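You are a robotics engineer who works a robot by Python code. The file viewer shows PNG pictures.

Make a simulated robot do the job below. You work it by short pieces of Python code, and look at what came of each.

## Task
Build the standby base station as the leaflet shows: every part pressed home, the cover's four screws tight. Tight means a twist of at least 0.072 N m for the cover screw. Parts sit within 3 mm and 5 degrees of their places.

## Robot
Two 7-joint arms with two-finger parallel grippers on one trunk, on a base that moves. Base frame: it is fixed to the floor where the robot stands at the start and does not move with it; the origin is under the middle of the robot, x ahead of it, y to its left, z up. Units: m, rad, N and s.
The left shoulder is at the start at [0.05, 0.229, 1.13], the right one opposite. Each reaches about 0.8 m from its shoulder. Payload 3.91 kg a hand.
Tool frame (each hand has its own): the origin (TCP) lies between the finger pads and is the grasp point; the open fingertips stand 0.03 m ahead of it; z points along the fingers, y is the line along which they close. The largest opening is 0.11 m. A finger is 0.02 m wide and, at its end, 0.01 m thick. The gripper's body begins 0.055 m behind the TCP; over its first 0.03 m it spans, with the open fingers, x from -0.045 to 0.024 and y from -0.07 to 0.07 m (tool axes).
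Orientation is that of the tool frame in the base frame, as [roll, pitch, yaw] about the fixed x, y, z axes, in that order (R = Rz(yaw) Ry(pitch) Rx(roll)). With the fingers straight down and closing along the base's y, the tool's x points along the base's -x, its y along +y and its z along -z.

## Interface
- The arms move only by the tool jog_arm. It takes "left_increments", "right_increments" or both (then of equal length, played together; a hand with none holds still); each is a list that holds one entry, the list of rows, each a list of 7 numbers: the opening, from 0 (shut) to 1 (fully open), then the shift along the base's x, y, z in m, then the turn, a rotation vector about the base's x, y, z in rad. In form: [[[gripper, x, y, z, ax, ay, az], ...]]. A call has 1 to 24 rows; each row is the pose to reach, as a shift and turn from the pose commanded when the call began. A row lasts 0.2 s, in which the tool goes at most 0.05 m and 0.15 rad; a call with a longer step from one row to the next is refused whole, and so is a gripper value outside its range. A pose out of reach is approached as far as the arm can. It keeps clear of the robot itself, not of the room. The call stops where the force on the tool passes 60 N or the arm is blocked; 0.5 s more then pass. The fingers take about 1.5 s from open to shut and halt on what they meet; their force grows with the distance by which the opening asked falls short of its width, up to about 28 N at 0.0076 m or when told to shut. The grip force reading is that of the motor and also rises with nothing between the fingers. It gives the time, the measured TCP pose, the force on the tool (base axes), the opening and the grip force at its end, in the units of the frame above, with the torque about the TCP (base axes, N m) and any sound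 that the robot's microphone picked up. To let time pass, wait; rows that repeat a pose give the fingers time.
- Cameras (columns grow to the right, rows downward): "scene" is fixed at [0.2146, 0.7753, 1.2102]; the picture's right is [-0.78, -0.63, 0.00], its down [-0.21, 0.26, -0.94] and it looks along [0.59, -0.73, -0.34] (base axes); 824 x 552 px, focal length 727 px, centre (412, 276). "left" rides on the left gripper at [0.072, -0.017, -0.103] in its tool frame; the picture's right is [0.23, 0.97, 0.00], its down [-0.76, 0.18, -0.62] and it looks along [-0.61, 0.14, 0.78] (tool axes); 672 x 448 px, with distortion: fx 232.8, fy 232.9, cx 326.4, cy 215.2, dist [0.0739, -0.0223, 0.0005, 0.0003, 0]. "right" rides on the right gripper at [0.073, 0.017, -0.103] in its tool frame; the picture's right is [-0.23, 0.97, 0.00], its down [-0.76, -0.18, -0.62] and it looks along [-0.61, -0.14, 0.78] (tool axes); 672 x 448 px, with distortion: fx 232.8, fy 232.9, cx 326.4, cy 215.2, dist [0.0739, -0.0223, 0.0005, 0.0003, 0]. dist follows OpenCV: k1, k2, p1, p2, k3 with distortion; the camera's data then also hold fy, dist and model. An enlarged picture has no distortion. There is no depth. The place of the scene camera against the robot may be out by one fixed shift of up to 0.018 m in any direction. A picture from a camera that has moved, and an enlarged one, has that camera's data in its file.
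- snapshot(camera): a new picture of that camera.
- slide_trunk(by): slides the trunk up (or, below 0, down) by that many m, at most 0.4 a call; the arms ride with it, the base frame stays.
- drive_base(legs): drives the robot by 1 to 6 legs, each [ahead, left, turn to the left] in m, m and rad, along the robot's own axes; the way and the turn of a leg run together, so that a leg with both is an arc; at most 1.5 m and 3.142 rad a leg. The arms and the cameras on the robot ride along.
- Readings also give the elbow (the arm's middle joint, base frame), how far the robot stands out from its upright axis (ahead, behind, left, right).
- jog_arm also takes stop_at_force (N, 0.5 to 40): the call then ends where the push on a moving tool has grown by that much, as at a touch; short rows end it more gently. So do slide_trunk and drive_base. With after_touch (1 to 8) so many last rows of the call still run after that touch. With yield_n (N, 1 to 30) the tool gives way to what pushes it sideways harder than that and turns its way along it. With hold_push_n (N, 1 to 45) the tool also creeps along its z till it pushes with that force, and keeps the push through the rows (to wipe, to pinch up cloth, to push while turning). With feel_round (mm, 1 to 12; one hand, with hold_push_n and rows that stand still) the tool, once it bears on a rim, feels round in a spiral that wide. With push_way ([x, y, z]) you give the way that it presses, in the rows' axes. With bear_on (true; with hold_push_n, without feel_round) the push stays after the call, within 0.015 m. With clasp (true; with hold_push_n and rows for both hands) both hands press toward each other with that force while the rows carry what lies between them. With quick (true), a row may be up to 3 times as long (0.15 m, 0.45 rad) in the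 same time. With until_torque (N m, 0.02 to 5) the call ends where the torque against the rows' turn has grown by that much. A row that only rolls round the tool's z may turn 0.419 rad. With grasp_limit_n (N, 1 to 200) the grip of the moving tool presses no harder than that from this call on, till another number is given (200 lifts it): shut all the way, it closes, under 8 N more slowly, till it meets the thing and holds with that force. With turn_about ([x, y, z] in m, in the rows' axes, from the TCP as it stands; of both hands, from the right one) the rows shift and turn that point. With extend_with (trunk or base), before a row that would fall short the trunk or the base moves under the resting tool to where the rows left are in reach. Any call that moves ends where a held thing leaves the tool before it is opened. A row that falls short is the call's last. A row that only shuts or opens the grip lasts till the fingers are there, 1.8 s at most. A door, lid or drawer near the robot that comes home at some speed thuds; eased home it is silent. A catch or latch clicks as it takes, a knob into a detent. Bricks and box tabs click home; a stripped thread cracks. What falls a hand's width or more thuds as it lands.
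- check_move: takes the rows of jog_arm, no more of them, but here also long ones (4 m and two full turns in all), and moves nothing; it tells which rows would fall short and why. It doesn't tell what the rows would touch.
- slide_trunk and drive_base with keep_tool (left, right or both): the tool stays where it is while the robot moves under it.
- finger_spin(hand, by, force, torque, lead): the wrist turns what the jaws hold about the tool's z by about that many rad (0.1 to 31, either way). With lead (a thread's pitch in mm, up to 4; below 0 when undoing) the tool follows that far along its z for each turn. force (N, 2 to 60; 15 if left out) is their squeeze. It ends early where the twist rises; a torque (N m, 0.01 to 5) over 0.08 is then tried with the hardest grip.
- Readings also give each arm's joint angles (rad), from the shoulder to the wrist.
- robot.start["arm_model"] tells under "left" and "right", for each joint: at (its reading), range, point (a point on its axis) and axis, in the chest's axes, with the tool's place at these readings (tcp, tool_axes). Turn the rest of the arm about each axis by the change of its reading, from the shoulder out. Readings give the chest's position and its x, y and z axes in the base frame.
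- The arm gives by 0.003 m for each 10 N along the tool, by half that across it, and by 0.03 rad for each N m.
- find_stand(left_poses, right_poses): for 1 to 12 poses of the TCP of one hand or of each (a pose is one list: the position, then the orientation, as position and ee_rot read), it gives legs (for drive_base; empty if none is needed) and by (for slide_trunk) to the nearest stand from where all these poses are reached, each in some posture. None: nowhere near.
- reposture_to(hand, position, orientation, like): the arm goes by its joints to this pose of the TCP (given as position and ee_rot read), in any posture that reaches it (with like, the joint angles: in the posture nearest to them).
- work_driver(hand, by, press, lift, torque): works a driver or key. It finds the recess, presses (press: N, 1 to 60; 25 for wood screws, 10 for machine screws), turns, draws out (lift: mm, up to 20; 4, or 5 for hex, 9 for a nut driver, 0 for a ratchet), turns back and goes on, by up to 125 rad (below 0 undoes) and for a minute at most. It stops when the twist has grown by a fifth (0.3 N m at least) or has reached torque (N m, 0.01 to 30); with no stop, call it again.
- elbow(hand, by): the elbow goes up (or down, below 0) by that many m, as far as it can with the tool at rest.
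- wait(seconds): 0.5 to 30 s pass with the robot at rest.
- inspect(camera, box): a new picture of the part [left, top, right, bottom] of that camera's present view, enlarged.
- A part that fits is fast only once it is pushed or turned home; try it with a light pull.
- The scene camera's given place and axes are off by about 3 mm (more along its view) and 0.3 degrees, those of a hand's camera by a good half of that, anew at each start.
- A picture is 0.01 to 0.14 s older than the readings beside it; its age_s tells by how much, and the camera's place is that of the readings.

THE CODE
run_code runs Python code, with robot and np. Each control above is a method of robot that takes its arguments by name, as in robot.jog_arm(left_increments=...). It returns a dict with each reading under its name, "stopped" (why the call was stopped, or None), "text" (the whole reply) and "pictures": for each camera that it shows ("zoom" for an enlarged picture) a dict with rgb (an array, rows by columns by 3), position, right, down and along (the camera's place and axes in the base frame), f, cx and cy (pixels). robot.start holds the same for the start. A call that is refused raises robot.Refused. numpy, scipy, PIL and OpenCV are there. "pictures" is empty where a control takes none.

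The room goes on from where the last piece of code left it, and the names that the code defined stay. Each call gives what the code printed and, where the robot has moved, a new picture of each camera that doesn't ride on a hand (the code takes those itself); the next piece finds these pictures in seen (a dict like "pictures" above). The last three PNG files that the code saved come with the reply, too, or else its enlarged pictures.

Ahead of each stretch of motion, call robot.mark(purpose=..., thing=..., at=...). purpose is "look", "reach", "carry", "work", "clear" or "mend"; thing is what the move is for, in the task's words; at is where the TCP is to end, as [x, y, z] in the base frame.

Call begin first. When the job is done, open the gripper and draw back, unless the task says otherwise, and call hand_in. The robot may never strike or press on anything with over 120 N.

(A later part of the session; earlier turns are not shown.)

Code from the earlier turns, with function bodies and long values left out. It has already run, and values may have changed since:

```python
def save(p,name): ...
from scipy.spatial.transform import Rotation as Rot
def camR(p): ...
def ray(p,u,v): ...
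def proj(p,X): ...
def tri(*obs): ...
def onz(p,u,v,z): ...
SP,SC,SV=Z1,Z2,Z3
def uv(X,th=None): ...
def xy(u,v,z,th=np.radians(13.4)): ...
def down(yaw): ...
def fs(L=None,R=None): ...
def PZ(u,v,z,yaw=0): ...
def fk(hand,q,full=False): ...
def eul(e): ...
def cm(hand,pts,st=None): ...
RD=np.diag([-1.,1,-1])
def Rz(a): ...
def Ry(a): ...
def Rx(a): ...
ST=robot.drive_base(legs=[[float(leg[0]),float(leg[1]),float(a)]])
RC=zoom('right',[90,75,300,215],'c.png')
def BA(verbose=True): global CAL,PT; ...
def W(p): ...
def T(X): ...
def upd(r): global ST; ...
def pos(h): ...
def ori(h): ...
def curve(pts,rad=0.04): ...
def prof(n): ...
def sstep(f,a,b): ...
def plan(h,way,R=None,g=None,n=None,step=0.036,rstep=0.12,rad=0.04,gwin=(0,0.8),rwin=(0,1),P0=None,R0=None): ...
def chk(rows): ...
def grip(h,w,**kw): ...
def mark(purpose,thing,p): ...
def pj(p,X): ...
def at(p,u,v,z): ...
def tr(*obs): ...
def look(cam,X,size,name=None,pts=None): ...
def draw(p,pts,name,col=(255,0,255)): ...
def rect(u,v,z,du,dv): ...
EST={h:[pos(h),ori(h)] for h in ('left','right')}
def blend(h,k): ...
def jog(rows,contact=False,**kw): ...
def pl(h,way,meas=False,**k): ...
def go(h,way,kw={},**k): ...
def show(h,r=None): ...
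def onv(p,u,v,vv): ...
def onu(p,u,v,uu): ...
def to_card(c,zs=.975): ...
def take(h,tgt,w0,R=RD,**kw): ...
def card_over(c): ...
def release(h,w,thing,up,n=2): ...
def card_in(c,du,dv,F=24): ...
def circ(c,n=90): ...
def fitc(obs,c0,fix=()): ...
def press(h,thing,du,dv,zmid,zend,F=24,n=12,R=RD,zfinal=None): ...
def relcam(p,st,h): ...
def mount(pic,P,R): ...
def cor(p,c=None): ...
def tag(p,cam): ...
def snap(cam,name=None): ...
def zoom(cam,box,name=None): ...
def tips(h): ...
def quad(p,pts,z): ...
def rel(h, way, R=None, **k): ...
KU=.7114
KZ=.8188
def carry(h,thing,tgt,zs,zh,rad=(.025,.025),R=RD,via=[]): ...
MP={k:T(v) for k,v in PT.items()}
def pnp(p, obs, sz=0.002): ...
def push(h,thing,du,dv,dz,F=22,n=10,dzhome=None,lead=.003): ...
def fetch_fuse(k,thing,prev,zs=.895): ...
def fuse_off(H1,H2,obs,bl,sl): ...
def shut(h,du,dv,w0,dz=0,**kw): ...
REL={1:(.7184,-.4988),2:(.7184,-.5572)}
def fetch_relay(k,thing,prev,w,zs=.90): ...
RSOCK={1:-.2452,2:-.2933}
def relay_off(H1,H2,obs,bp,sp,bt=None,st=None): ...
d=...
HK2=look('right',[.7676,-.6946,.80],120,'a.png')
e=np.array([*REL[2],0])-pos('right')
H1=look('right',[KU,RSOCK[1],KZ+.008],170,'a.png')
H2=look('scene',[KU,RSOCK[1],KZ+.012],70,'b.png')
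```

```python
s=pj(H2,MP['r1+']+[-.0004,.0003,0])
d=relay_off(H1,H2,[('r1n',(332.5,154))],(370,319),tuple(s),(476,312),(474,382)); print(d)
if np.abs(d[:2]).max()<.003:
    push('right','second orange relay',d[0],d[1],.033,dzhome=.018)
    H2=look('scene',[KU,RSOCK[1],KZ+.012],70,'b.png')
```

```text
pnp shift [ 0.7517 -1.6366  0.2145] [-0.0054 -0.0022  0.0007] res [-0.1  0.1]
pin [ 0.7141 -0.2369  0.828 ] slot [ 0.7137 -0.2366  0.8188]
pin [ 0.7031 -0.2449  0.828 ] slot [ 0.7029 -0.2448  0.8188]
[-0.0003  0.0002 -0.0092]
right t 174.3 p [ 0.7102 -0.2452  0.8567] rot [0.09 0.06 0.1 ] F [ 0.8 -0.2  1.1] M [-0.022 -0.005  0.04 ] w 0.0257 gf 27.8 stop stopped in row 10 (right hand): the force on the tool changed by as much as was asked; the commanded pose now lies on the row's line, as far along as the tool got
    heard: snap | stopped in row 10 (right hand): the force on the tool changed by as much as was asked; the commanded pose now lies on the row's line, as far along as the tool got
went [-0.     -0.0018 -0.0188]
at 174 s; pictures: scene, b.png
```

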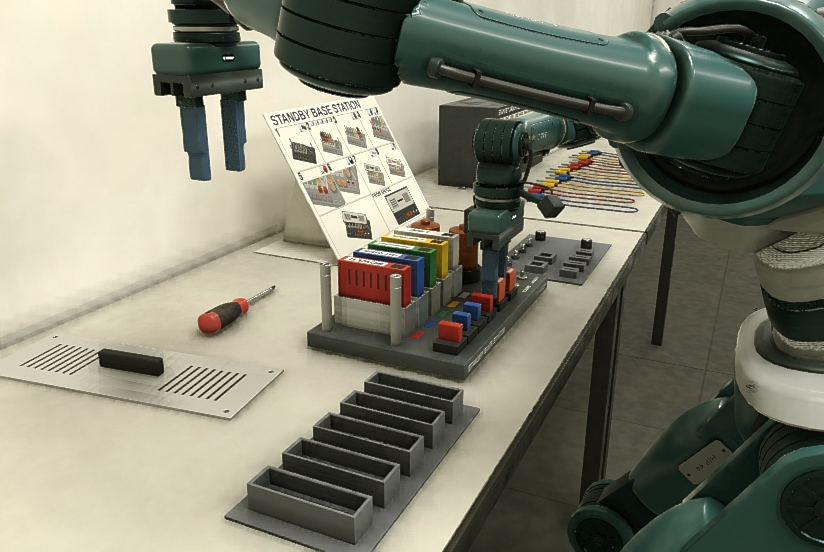

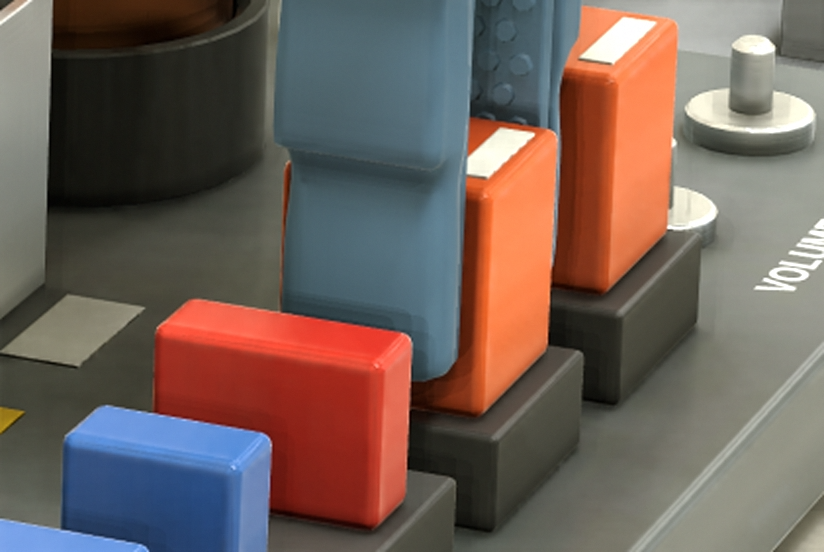

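```python
print(tr((HK2,338,227),(RC,219,395),(SP,340,100)))
KN={1:(.6698,-.6762),2:(.7676,-.6946)}; NZ=.8015
def fetch_knob(k,thing,prev,w,zs=.905):
    release('right',w,prev,zs)
    p=pos('right'); mark('reach',thing,[*KN[k],.8175])
    go('right',[[p[0],p[1],zs],[.70,-.48,zs],[KN[k][0],KN[k][1]+.001,zs-.02],[KN[k][0],KN[k][1]+.001,.8185]],R=RD,g=.040/.11,gwin=(.25,.7),rad=[.02,.05,.03],step=.03)
    return look('right',[*KN[k],NZ],160,'c.png',pts=circ([*KN[k],NZ,.007],8))
HG=fetch_knob(1,'knob','second orange relay',.033)
H2=look('scene',[*KN[1],NZ],60,'b.png',pts=tips('right'))
```

```text
(array([ 0.7674, -0.6935,  0.8013]), array([0.0006, 0.0006, 0.    ]))
right t 174.9 p [ 0.7102 -0.2453  0.8567] rot [ 0.03 -0.   -0.59] F [-0.4  1.1 -0.5] M [ 0.012  0.007 -0.05 ] w 0.033 gf 0.0 stop None
right t 180.0 p [ 0.6703 -0.6746  0.8178] rot [-0.03 -0.06  0.16] F [-0.5  0.3 -0.2] M [ 0.01  -0.002 -0.03 ] w 0.0398 gf 0.1 stop None
at 180 s; pictures: scene, c.png, b.png
```

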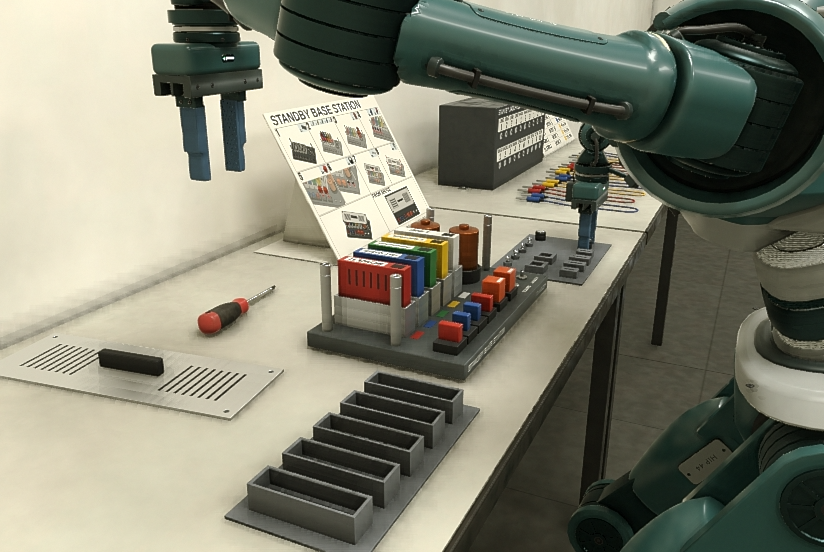

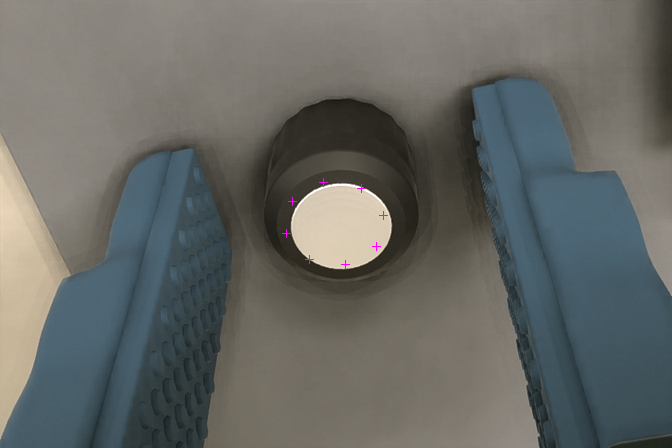

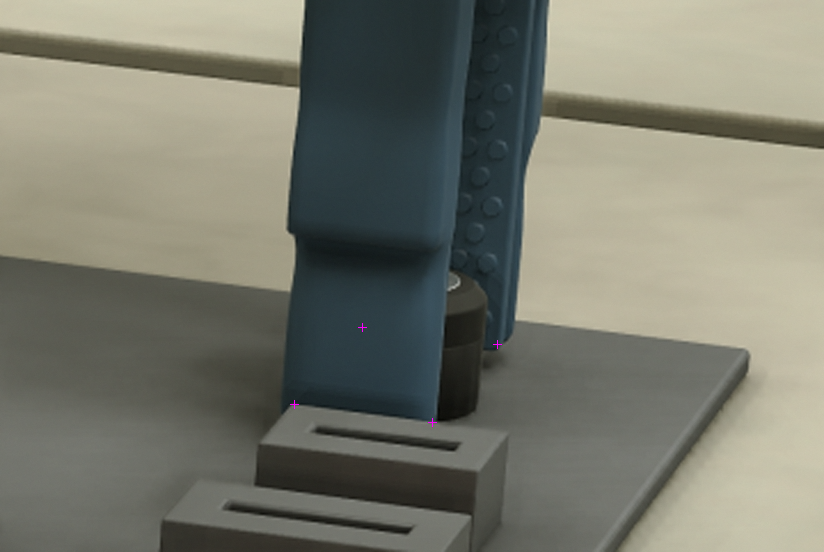

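```python
e=at(HG,341.5,226,NZ)-pos('right'); print(e)
grip('right',0); assert .018<ST['right_gripper_width']<.026
SH={1:MP['squelch'],2:MP['vol']}
carry('right','knob',[SH[1][0]-e[0],SH[1][1]],.885,.861,rad=(.02,.02))
H1=look('right',SH[1],150,'a.png')
H2=look('scene',SH[1]+[0,0,.008],60,'b.png')
```

```text
[ 0.     -0.0007 -0.0163]
right t 180.7 p [ 0.6703 -0.6746  0.8177] rot [-0.03 -0.06  0.16] F [-0.5  0.  -0.8] M [ 0.01  -0.002  0.   ] w 0.0208 gf 28.2 stop None
right t 184.4 p [ 0.711  -0.383   0.8601] rot [-0.03 -0.06  0.16] F [ 1.1 -0.7 -0.5] M [-0.007 -0.029 -0.02 ] w 0.0208 gf 28.4 stop None
at 184 s; pictures: scene, a.png, b.png
```

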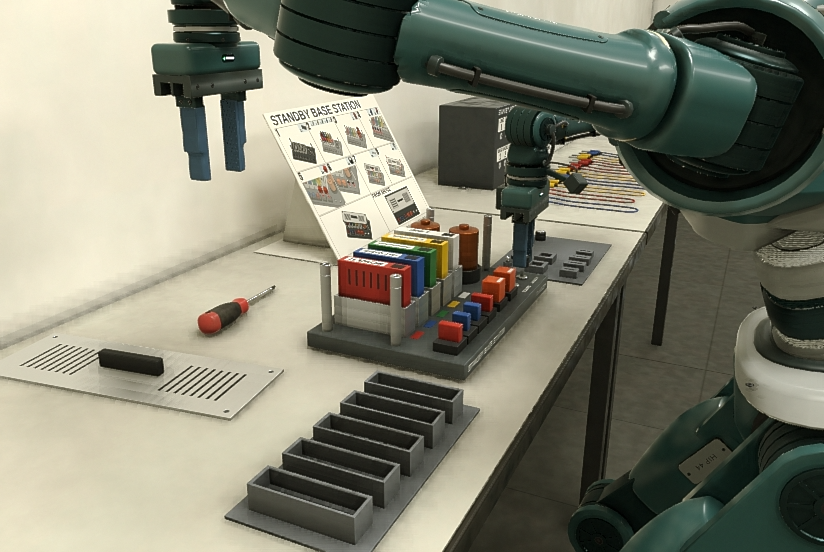

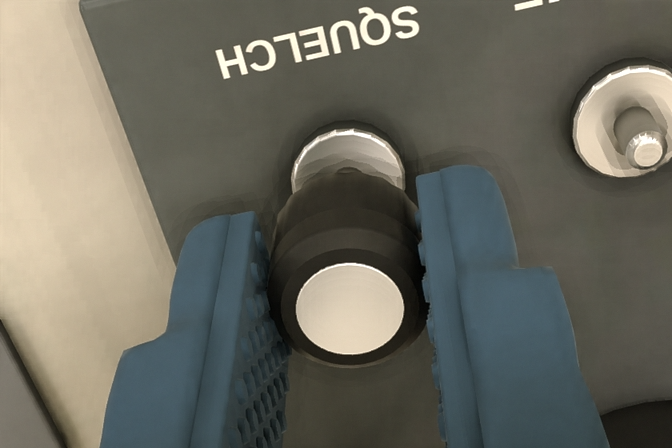

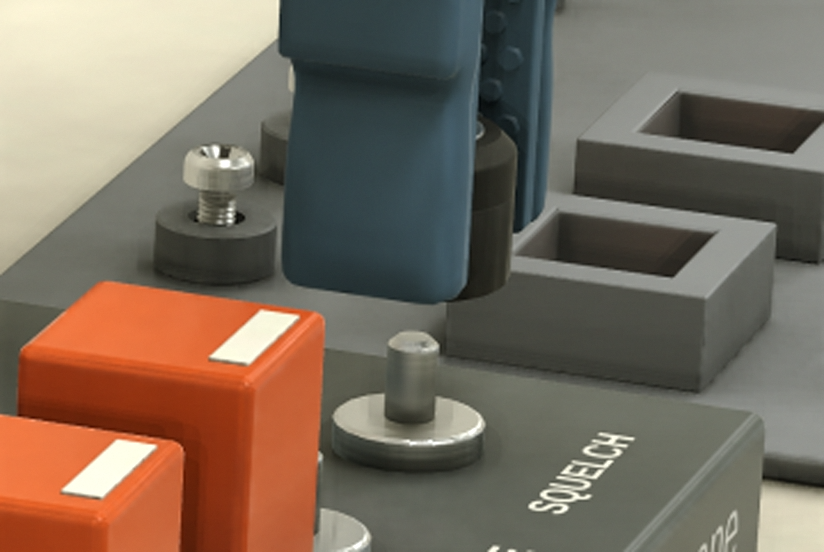

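```python
wz=fitc([(H2,[(332,422),(484,424),(408,447)])],[.711,-.3853,.809,.009],fix=(1,)); print('washer',wz); WZ,WR=wz[0][2],wz[0][3]
w=fitc([(H1,[(291,185),(345,128),(405,178),(308,146),(388,143)])],[.711,-.3853,WZ,WR],fix=(2,3)); print(w)
q=pnp(H1,[('vol',(648,151)),([.711,-.3853,WZ],tuple(pj(H1,w[0][:3])))])
P,R=q['tool']; k=at(q,350,309,P[2]-.0163); print('tool',P,'knob',k, 'shaft',SH[1],onv(H2,413,338,SH[1][1]))
# knob's right-hand silhouette in the scene picture
for r in (.0105,.011):
    print(r,pj(H2,circ([k[0],k[1],P[2]-.033,r]))[:,0].max(), pj(H2,circ([k[0],k[1],P[2]-.0345,r]))[:,1].max())
print(pj(H2,[[.711,-.385,.826],[.710,-.385,.826]]))
```

```text
washer (array([ 0.711 , -0.3853,  0.8089,  0.009 ]), array([0., 0., 0.]))
(array([ 0.7103, -0.3831,  0.8089,  0.009 ]), array([ 0.3,  0.9, -0.6, -1.3,  0.2]))
pnp shift [ 0.9791 -2.2679 -0.2577] [ 0.0253  0.0115 -0.0605] res [-0.1  0.9 -0.  -1. ]
tool [ 0.712  -0.3853  0.8598] knob [ 0.7121 -0.3855  0.8435] shaft [ 0.711  -0.3853  0.8194] [ 0.711  -0.3853  0.8194]
0.0105 497.14518159186537 317.2358115764082
0.011 501.4249747924889 318.59968326973717
[[415.1129 286.0408]
 [423.2679 287.2311]]
at 184 s; pictures: none, as the robot has not moved
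```

```python
push('right','knob',0,0,.033,dzhome=.018)
H1=look('right',SH[1],150,'a.png')
H2=look('scene',SH[1]+[0,0,.008],60,'b.png')
```

```text
right t 186.7 p [ 0.7119 -0.3839  0.8365] rot [-0.15 -0.4   0.16] F [-1.6 -1.7 20.5] M [-0.071  0.048 -0.02 ] w 0.021 gf 28.1 stop None
    heard: snap
went [ 0.0009 -0.0009 -0.0236]
at 187 s; pictures: scene, a.png, b.png
```

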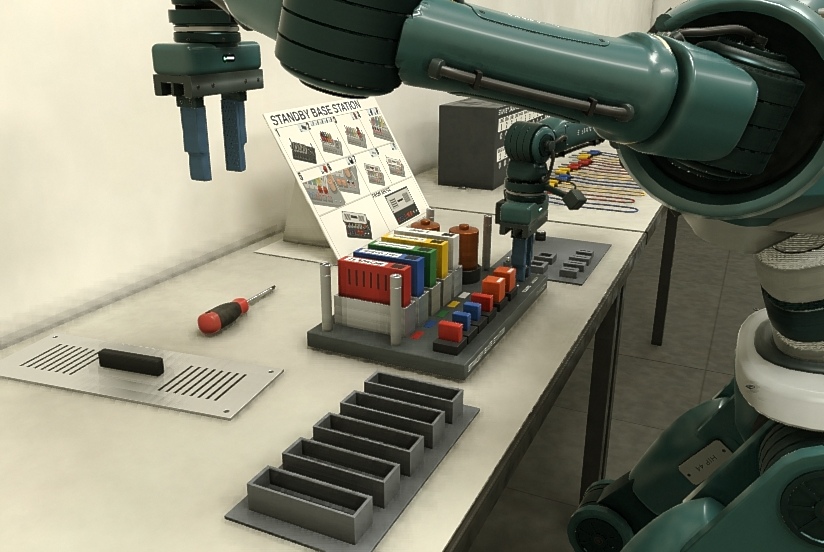

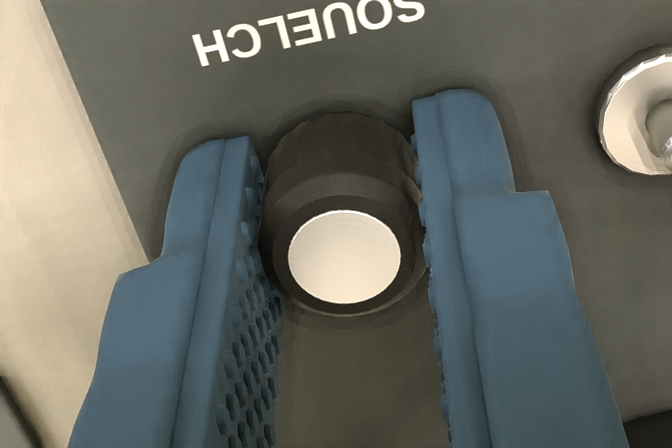

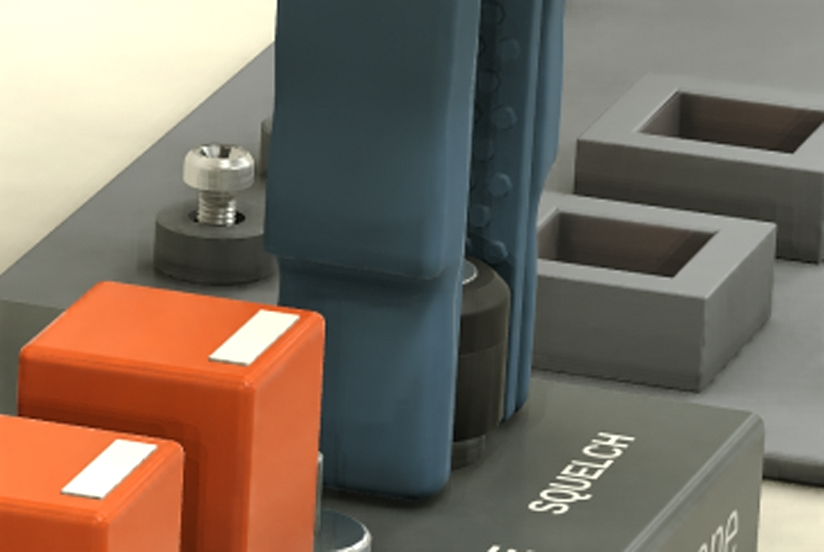

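```python
mark('clear','knob',pos('right')+[0,0,.04])
jog({'right':[[.031/.11,0,0,.009,0,0,0]]*2},contact=True); EST['right']=[pos('right'),ori('right')]
p=pos('right'); mark('reach','second knob',[*KN[2],.8185])
go('right',[[p[0],p[1],.88],[.72,-.50,.88],[KN[2][0],KN[2][1]+.001,.875],[KN[2][0],KN[2][1]+.001,.8195]],R=RD,g=.040/.11,gwin=(.25,.7),rad=[.02,.05,.03],step=.03)
HG=look('right',[*KN[2],NZ],160,'c.png',pts=circ([*KN[2],NZ,.007],8))
H2=look('scene',SH[1]+[0,0,.008],60,'b.png')
```

```text
right t 187.4 p [ 0.713  -0.3844  0.8365] rot [-0.32  0.06  0.16] F [-0.2 -0.1  1.5] M [-0.014 -0.017  0.   ] w 0.031 gf 0.0 stop None
Traceback (most recent call last):
  File "code69", line 5, in <module>
    go('right',[[p[0],p[1],.88],[.72,-.50,.88],[KN[2][0],KN[2][1]+.001,.875],[KN[2][0],KN[2][1]+.001,.8195]],R=RD,g=.040/.11,gwin=(.25,.7),rad=[.02,.05,.03],step=.03)
    ~~^^^^^^^^^^^^^^^^^^^^^^^^^^^^^^^^^^^^^^^^^^^^^^^^^^^^^^^^^^^^^^^^^^^^^^^^^^^^^^^^^^^^^^^^^^^^^^^^^^^^^^^^^^^^^^^^^^^^^^^^^^^^^^^^^^^^^^^^^^^^^^^^^^^^^^^^^^^^^^^^
  File "code19", line 21, in go
    if 'every row' not in t: raise Exception(t)
                             ^^^^^^^^^^^^^^^^^^
Exception: right hand would fall short: row 14, 15, 16, 17 (row 14: joint 7 at its end (1 is at the shoulder); short by 0.008 m and 0.0 rad; another posture of the arm reaches the last pose; with extend_with the robot looks for a place from which the rows are in reach)
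at 187 s; pictures: scene
```

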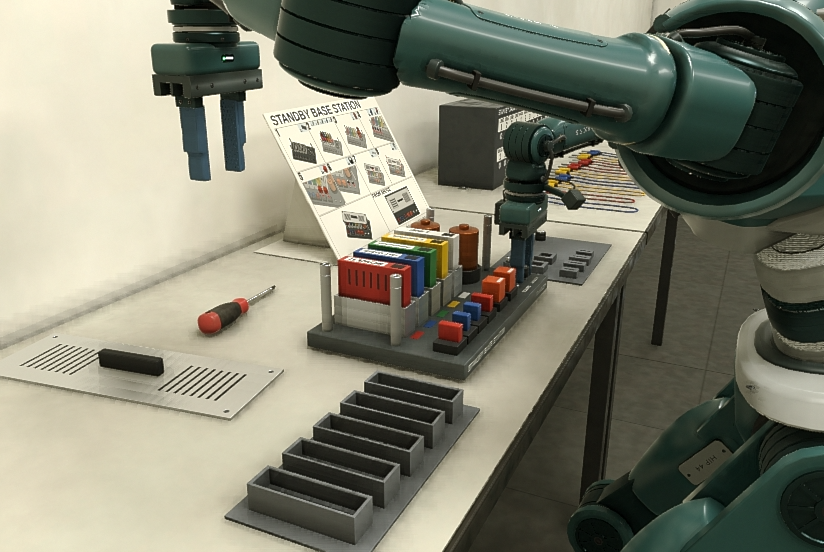

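```python
RK=Rz(-.43)@RD
go('right',[[p[0],p[1],.88],[.72,-.50,.88],[KN[2][0],KN[2][1]+.001,.875],[KN[2][0],KN[2][1]+.001,.8195]],R=RK,g=.040/.11,gwin=(.25,.7),rwin=(.15,.8),rad=[.02,.05,.03],step=.03)
print(ST['right_joint angles'])
HG=look('right',[*KN[2],NZ],160,'c.png',pts=circ([*KN[2],NZ,.007],8))
H2=look('scene',SH[1]+[0,0,.008],60,'b.png')
```

```text
right t 191.2 p [ 0.7654 -0.695   0.8194] rot [  0.28   0.06 -24.43] F [ 0.  -0.4 -0.8] M [ 0.01  -0.002 -0.01 ] w 0.0399 gf 0.1 stop None
[1.154, 1.426, -1.496, 1.51, -1.607, 1.23, -2.627]
at 191 s; pictures: scene, c.png, b.png
```

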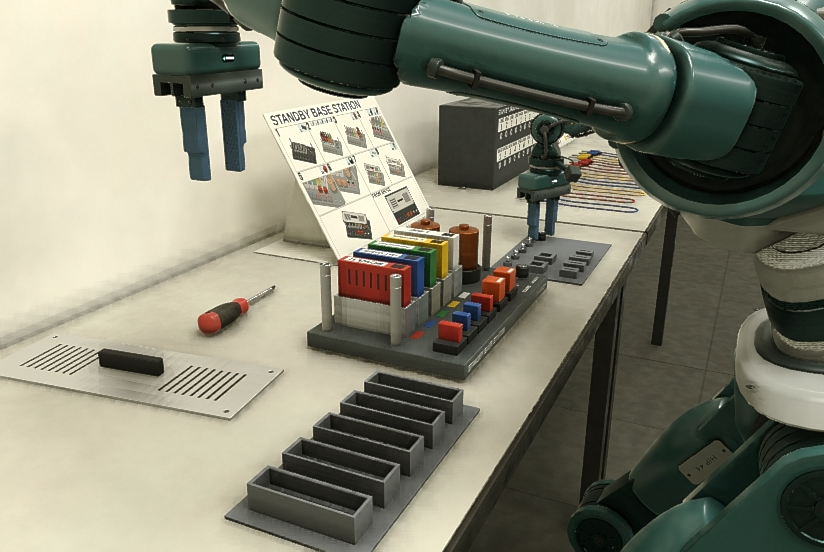

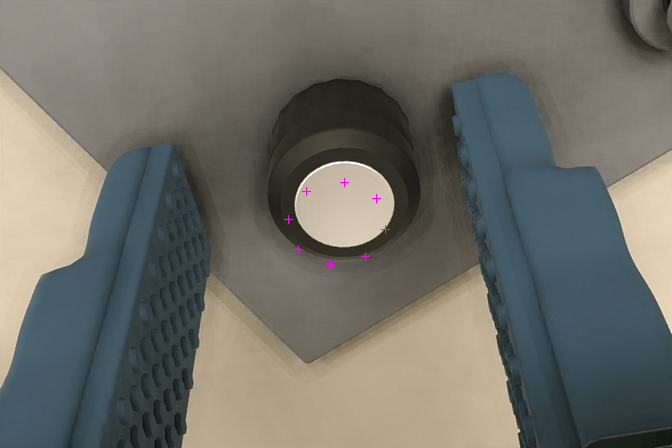

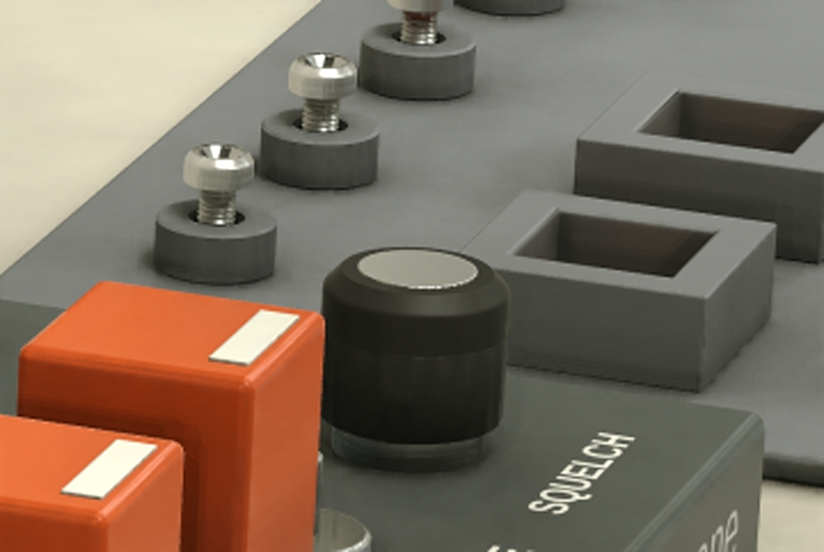

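```python
print('seated knob top',onv(H2,418,269,SH[1][1]))
e=at(HG,345,204,NZ)-pos('right'); print(e)
shut('right',e[0]*.7,e[1],.031,dz=-.001); assert .018<ST['right_gripper_width']<.026
carry('right','second knob',[SH[2][0],SH[2][1]-.001],.888,.861,rad=(.02,.02),via=[[.72,-.50,.888]])
H1=look('right',SH[2],150,'a.png')
H2=look('scene',SH[2]+[0,0,.008],60,'b.png')
```

```text
seated knob top [ 0.7109 -0.3853  0.828 ]
[ 0.0003  0.0034 -0.0179]
right t 191.8 p [ 0.765  -0.6916  0.8195] rot [  0.28   0.06 -24.32] F [-0.  -0.5  0.3] M [ 0.026  0.025 -0.01 ] w 0.0207 gf 27.9 stop None
right t 196.0 p [ 0.7105 -0.3428  0.8606] rot [-0.03 -0.11 -0.19] F [ 0.3  0.9 -0.6] M [ 0.02  -0.046 -0.02 ] w 0.0207 gf 27.9 stop None
at 196 s; pictures: scene, a.png, b.png
```

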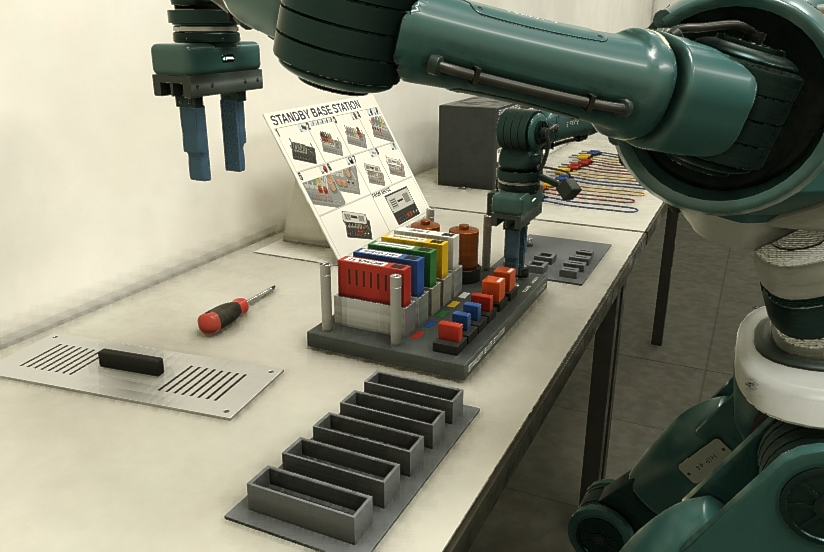

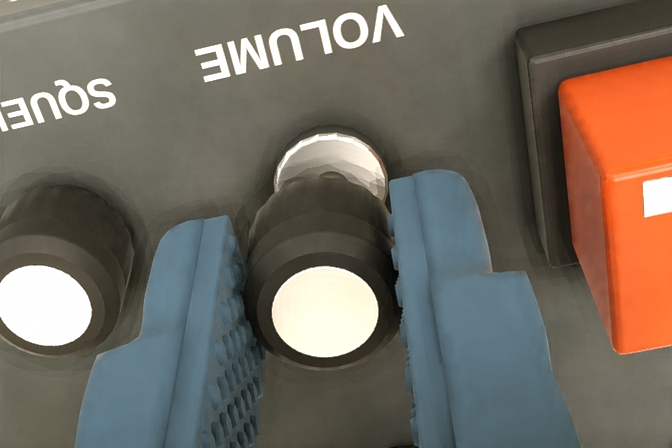

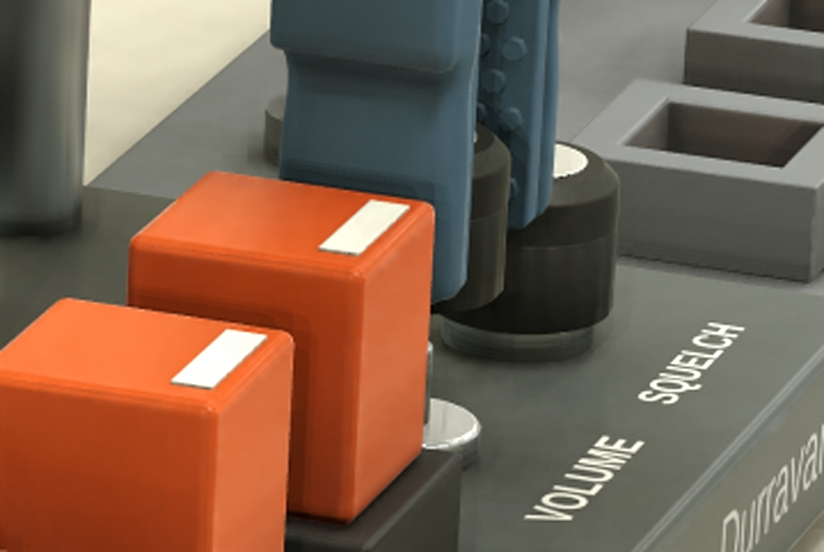

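```python
w=fitc([(H1,[(274,185),(331,132),(388,185),(292,149),(371,148)])],[.711,-.3413,WZ,WR],fix=(2,3)); print(w)
q=pnp(H1,[([.711,-.3853,.828],(45,305)),([.711,-.3413,WZ],tuple(pj(H1,w[0][:3])))])
P,R=q['tool']; k=at(q,325,311,P[2]-.0168); print('tool',P,'knob',k)
xs=pj(H2,circ([k[0],k[1],P[2]-.033,.0105]))[:,0].max(); print(xs, 'u by scene',k[0]-(504-xs)/8.4)
ku=(k[0]-.0005+k[0]-(504-xs)/8.4)/2
d=np.array([.711-ku,-.3413-k[1]]); print(d)
if np.abs(d).max()<.003:
    push('right','second knob',d[0],d[1],.029,F=14,dzhome=.018)
    H2=look('scene',SH[2]+[0,0,.008],60,'b.png')
```

```text
(array([ 0.7104, -0.3415,  0.8089,  0.009 ]), array([ 0.1,  1. , -0.3, -1. , -0.3]))
pnp shift [0.7325 0.2878 0.1051] [-0.0303  0.0225  0.0567] res [ 0.4  0.8 -0.4 -0.9]
tool [ 0.7112 -0.3425  0.8607] knob [ 0.7114 -0.3425  0.8439]
502.8986952001735 u by scene 0.5802974900969745
[0.0654 0.0012]
at 196 s; pictures: none, as the robot has not moved
```

```python
push('right','second knob',-.0001,.0012,.029,F=14,dzhome=.018)
H2=look('scene',SH[2]+[0,0,.008],60,'b.png')
```

```text
right t 197.8 p [ 0.7092 -0.3402  0.8519] rot [-0.03  0.   -0.19] F [-0.4 -0.4  0.1] M [-0.01   0.002  0.   ] w 0.0207 gf 27.5 stop stopped in row 6 (right hand): the force on the tool changed by as much as was asked; the commanded pose now lies on the row's line, as far along as the tool got
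    stopped in row 6 (right hand): the force on the tool changed by as much as was asked; the commanded pose now lies on the row's line, as far along as the tool got
went [-0.0013  0.0026 -0.0087]
at 198 s; pictures: scene, b.png
```

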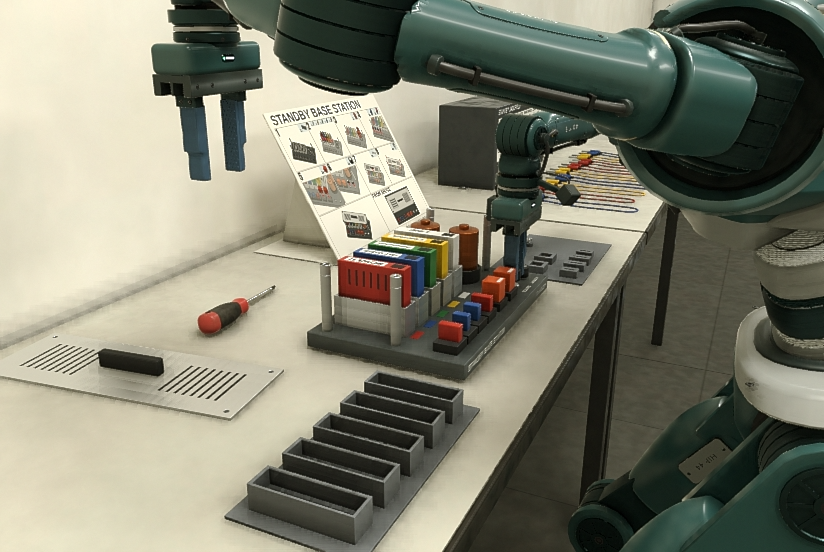

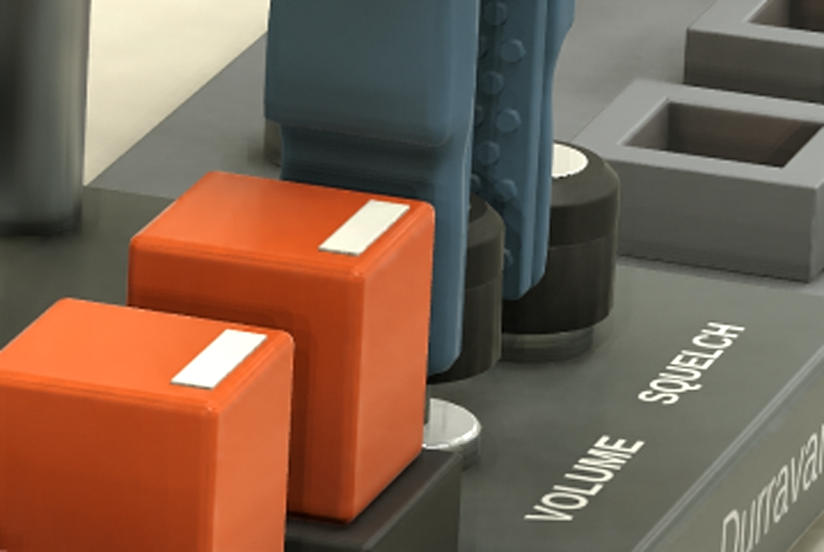

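```python
H1=look('right',SH[2],130,'a.png')
print(pj(H2,circ([.711,-.3413,.821,.0108]))[:,0].max(), pj(H2,circ([.711,-.3413,.8175,.0108]))[:,1].max())
```

```text
502.5947774860756 386.3535299908412
at 198 s; pictures: a.png
```

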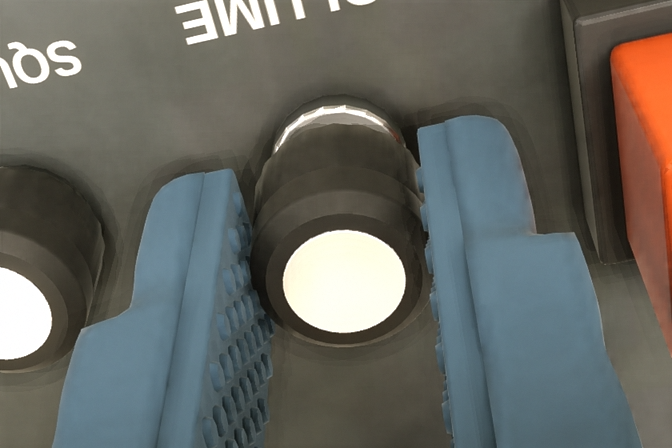

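```python
push('right','second knob',0,0,.0185,F=24,n=7,dzhome=.009)
H2=look('scene',SH[2]+[0,0,.008],60,'b.png')
```

```text
right t 199.6 p [ 0.7107 -0.341   0.8421] rot [-0.03 -0.23 -0.19] F [-1.9 -2.5 21.1] M [-0.088  0.062 -0.03 ] w 0.0208 gf 28.1 stop None
    heard: snap
went [ 0.0016 -0.0008 -0.0098]
at 200 s; pictures: scene, b.png
```

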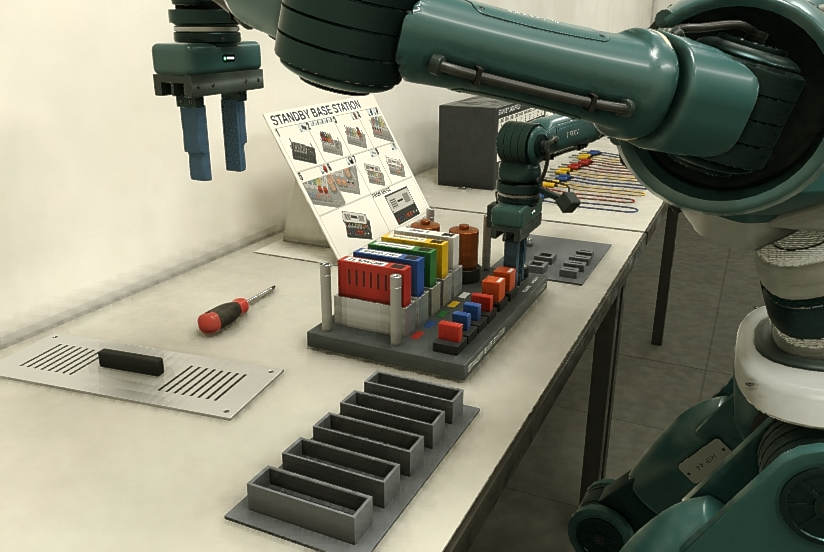

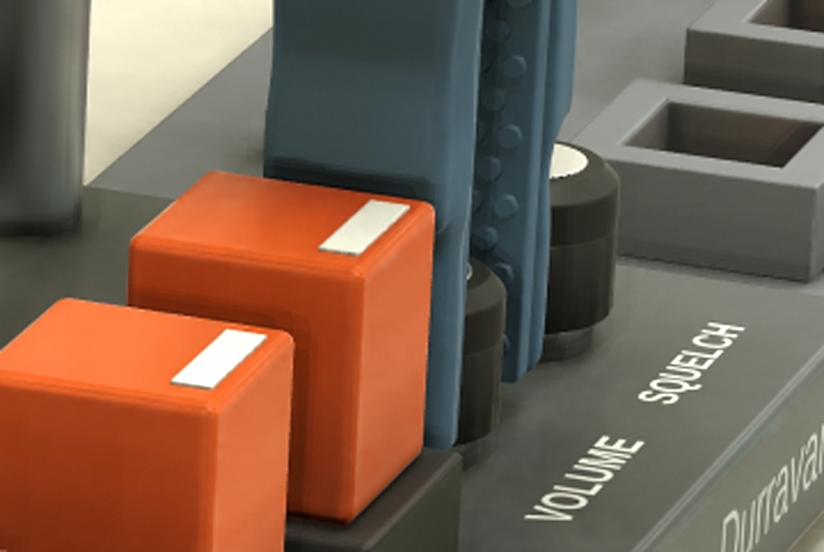

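```python
mark('clear','second knob',[.7736,-.56,.93])
jog({'right':[[.029/.11,0,0,.009,0,0,0]]*2},contact=True); EST['right']=[pos('right'),ori('right')]
p=pos('right')
go('right',[[p[0],p[1],.92],[.7136,-.53,.93]],R=RD,g=.024/.11,gwin=(.4,.9),rad=.04,step=.03)
S1=snap('scene')
for px in [(737,360),(760,315),(750,410),(700,410),(660,450),(570,520),(757,255),(625,160)]:
    print(px,onv(S1,*px,-.1675),onv(S1,*px,-.07))
A=look('left',[1.0647,.1084,.79],110,'a.png')
B=look('scene',[.711,-.33,.82],100,'b.png')
C=look('scene',[1.0647,.1084,.79],100,'c.png')
```

```text
right t 200.4 p [ 0.7111 -0.3414  0.8421] rot [-0.03 -0.23 -0.19] F [-0.5  0.1  0.1] M [-0.026 -0.025  0.03 ] w 0.0287 gf 0.0 stop None
right t 203.0 p [ 0.7115 -0.5296  0.9325] rot [-0.03  0.17 -0.13] F [-0.2 -0.1 -0.4] M [-0.01   0.044  0.   ] w 0.0248 gf 0.0 stop None
(737, 360) [ 0.3789 -0.1675  0.824 ] [ 0.3802 -0.07    0.866 ]
(760, 315) [ 0.363  -0.1675  0.8843] [ 0.3661 -0.07    0.9196]
(750, 410) [ 0.3559 -0.1675  0.7627] [ 0.3599 -0.07    0.8116]
(700, 410) [ 0.4106 -0.1675  0.7491] [ 0.4084 -0.07    0.7995]
(660, 450) [ 0.4504 -0.1675  0.6808] [ 0.4438 -0.07    0.7389]
(570, 520) [ 0.5564 -0.1675  0.5367] [ 0.5379 -0.07    0.611 ]
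(757, 255) [ 0.3764 -0.1675  0.9546] [ 0.3781 -0.07    0.982 ]
(625, 160) [ 0.531  -0.1675  1.0491] [ 0.5153 -0.07    1.066 ]
at 203 s; pictures: scene, a.png, b.png, c.png
```

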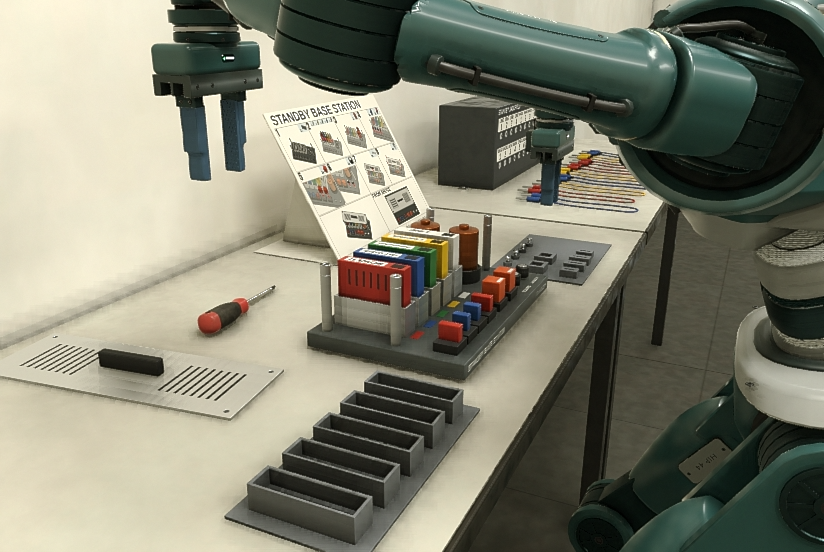

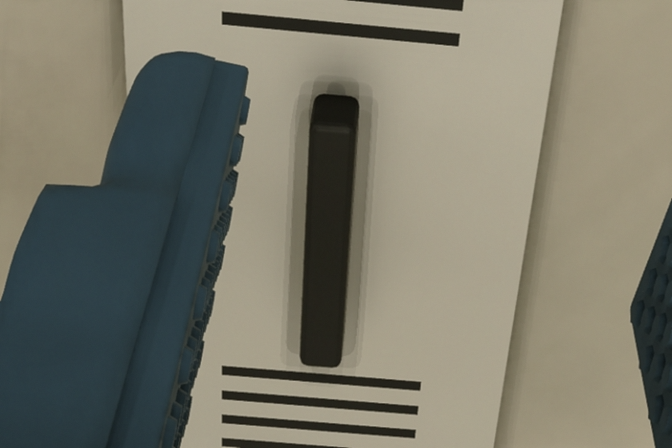

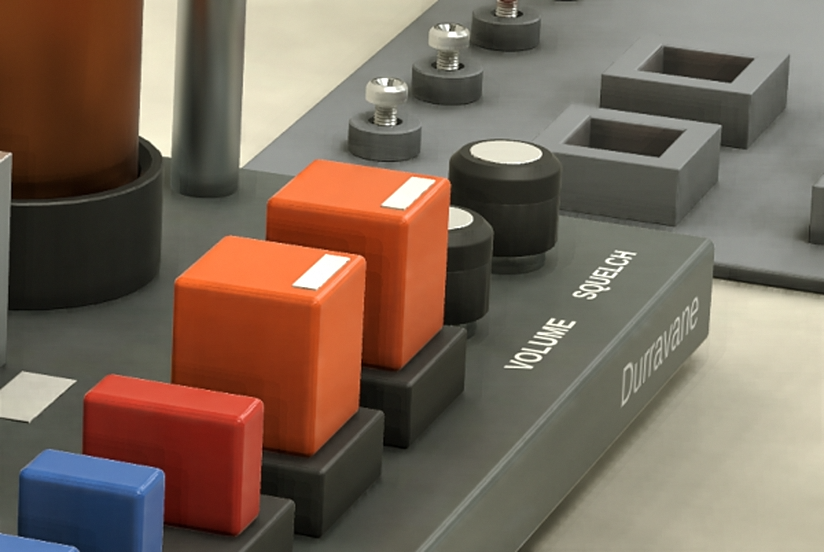

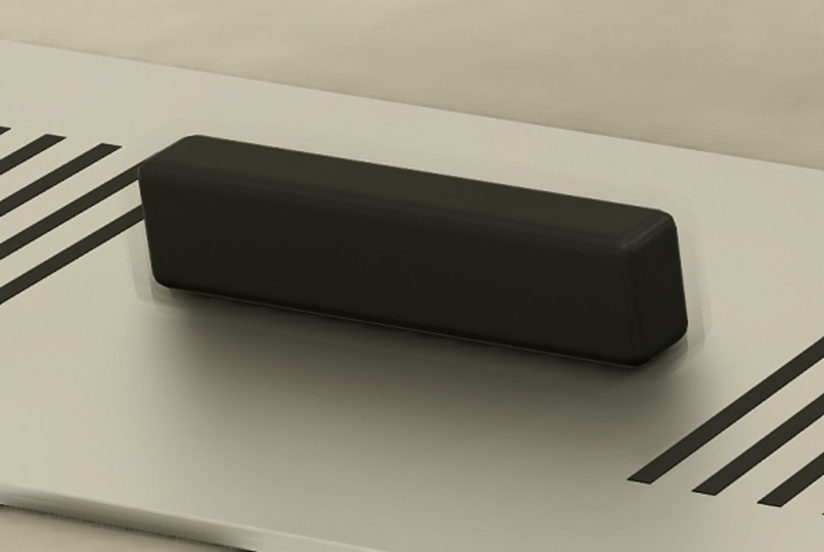

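```python
hs=[tr((A,*a),(C,*b)) for a,b in [((310,126),(676,212)),((357,129),(625,246)),((341,367),(137,168)),((299,365),(195,133))]]
for h in hs: print(h)
HC=np.mean([h[0] for h in hs],0); print(HC)
print(at(C,640,366,.7843),at(C,688,333,.7843),at(C,153,285,.7843))
hv=MP['hole3']-MP['hole1']; CYAW=np.arctan2(hv[1],hv[0]); CC=(MP['hole2']+MP['hole3'])/2; print(np.degrees(CYAW),CC,np.linalg.norm(hv),np.linalg.norm(MP['hole2']-MP['hole1']))
POST={'NL':MP['postNL'],'FL':MP['postFL'],'NR':MP['postNR'],'FR':np.array([.8826,-.4008,.8997])}; PC=np.mean(list(POST.values()),0); print(PC)
def ck(h,pts,shift=(0,0,0)):
    rows=[[.3]+[float(x) for x in W(np.array(P)-shift-EST[h][0])]+[float(x) for x in W(Rot.from_matrix(R@EST[h][1].T).as_rotvec())] for P,R in pts]
    return chk({h:rows})
for du in (.06,.08):
  for tilt in (0,10):
    Rg=Rz(CYAW)@Ry(-np.radians(tilt))@RD; Rp=Rz(np.pi/2)@Ry(-np.radians(tilt))@RD
    print(du,tilt,ck('left',[([1.06,.108,.88],Rg),([1.064,.108,.817],Rg),([1.06,.108,.96],Rg),([.95,-.05,.97],Rz(.8)@Rg),([.831,-.233,.97],Rp),([.831,-.233,.935],Rp)],shift=np.array([du,0,0])))
print(ST['left_joint angles'])
```

```text
(array([1.0248, 0.0943, 0.8036]), array([0.0006, 0.0006]))
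(array([1.022 , 0.1079, 0.8045]), array([0.0008, 0.0008]))
(array([1.1096, 0.1193, 0.8041]), array([0.0008, 0.0008]))
(array([1.1123, 0.1056, 0.8037]), array([0.0007, 0.0007]))
[1.0672 0.1068 0.804 ]
[1.0213 0.1075 0.7843] [1.0227 0.096  0.7843] [1.1084 0.1198 0.7843]
7.515302432400402 [1.0646 0.1084 0.7842] 0.33589918718381384 0.1037641200015367
[ 0.831  -0.2331  0.8996]
0.06 0 every row is in reach
0.06 10 every row is in reach
0.08 0 every row is in reach
0.08 10 every row is in reach
[1.847, 0.777, -1.587, 1.382, -1.405, 1.773, -2.524]
at 203 s; pictures: scene
```

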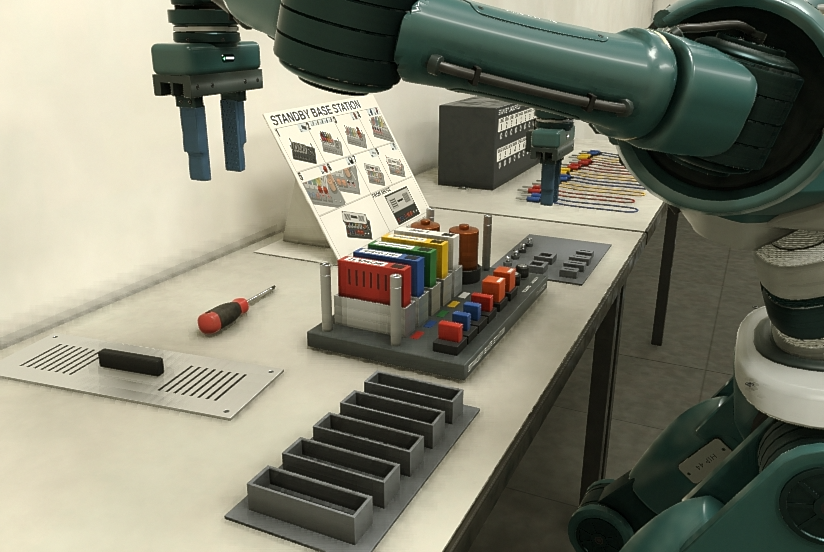

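```python
print(ck('right',[([.7736,-.504,.87],RD),([.7736,-.504,.825],RD),([.7736,-.639,.825],Rz(-.3)@RD),([.7736,-.6,.96],RD),([.779,-.401,.96],RD),([.779,-.401,.935],RD),([.883,-.401,.935],RD),([.883,-.065,.935],RD),([.779,-.065,.935],RD)],shift=np.array([.07,0,0])))
HCc=np.array([1.066,.1076])
mark('reach','cover',[*HCc,.8175])
upd(robot.drive_base(legs=[[.07,0,0]])); show('left'); show('right'); print(ST['robot x, y, heading'])
for h in EST: EST[h]=[pos(h),ori(h)]
RC0=Rz(CYAW)@RD
go('left',[[HCc[0],HCc[1],.93],[HCc[0],HCc[1],.86]],R=RC0,g=.034/.11,rad=.05,step=.03)
print(ST['left_joint angles'],ST['chest position'])
hp=[np.r_[HCc,.804]+Rz(CYAW)@[a*.045,b*.007,0] for a in(-1,1) for b in(-1,1)]
H1=look('left',[*HCc,.80],330,'a.png',pts=hp)
H2=look('scene',[*HCc,.81],130,'b.png',pts=tips('left'))
```

```text
every row is in reach
left t 204.7 p [0.966  0.1119 1.0771] rot [-0.38 -0.29 -0.02] F [ 0.9 -0.7  0.1] M [-0.007  0.012  0.   ] w 0.0447 gf 0.0 stop None
right t 204.7 p [ 0.7807 -0.528   0.9308] rot [-0.15  0.11 -0.02] F [ 0.4 -0.2 -0.6] M [-0.024 -0.056  0.04 ] w 0.0248 gf 0.0 stop None
[0.4677, -0.0648, 0.234]
left t 207.4 p [1.0684 0.1073 0.859 ] rot [-0.28  0.21  7.32] F [ 0.1 -0.2  0.5] M [ 0.012  0.007 -0.02 ] w 0.0343 gf 0.0 stop None
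[1.445, 0.419, -1.653, 0.7, -1.538, 1.4, -2.733] [0.4677, -0.0598, 1.1373]
at 207 s; pictures: scene, a.png, b.png
```

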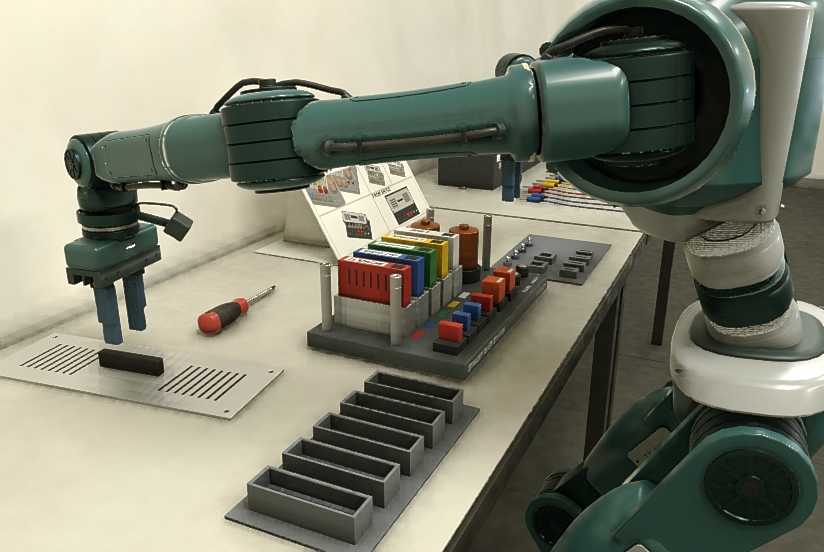

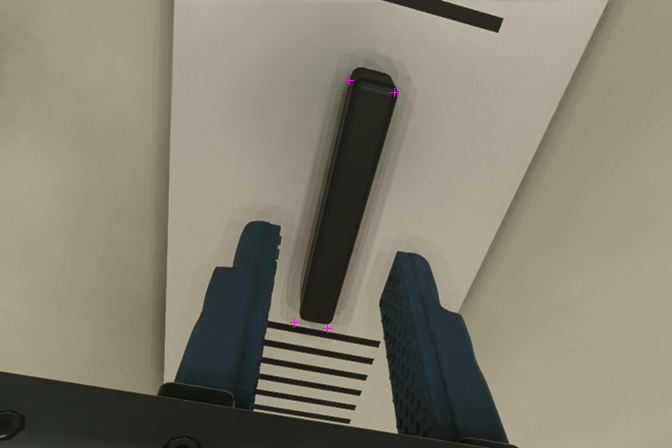

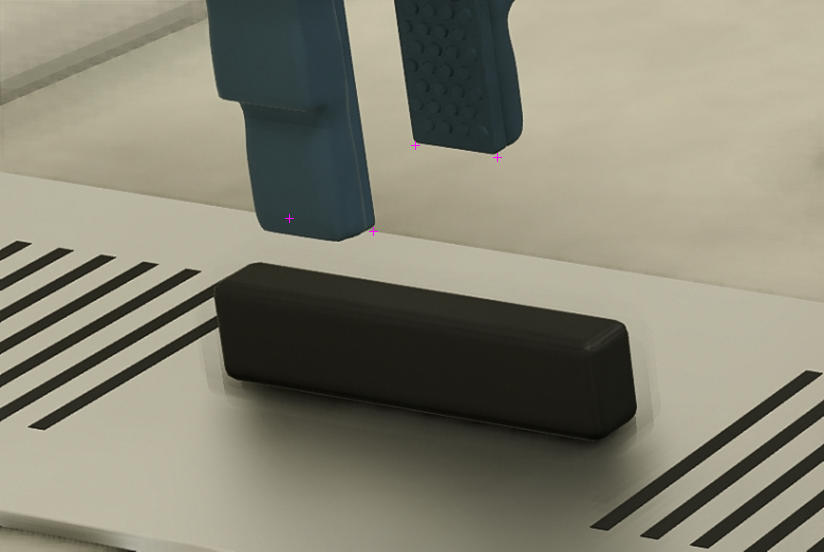

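```python
c,sz=quad(H1,[(354,82),(397,92),(332,324),(299,319)],.804); print(c,sz)
rel('left',[[c[0],c[1],.8185]],R=RC0,g=.026/.11)
H1=look('left',[*HCc,.80],330,'a.png',pts=hp)
H2=look('scene',[*HCc,.80],130,'b.png',pts=tips('left'))
```

```text
[1.0647 0.1089 0.804 ] [0.089 0.025 0.   ]
left t 208.2 p [1.0644 0.1084 0.8196] rot [-0.28  0.21  7.32] F [ 0.3 -0.5  0.3] M [ 0.019 -0.005 -0.02 ] w 0.0262 gf 0.0 stop None
at 208 s; pictures: scene, a.png, b.png
```

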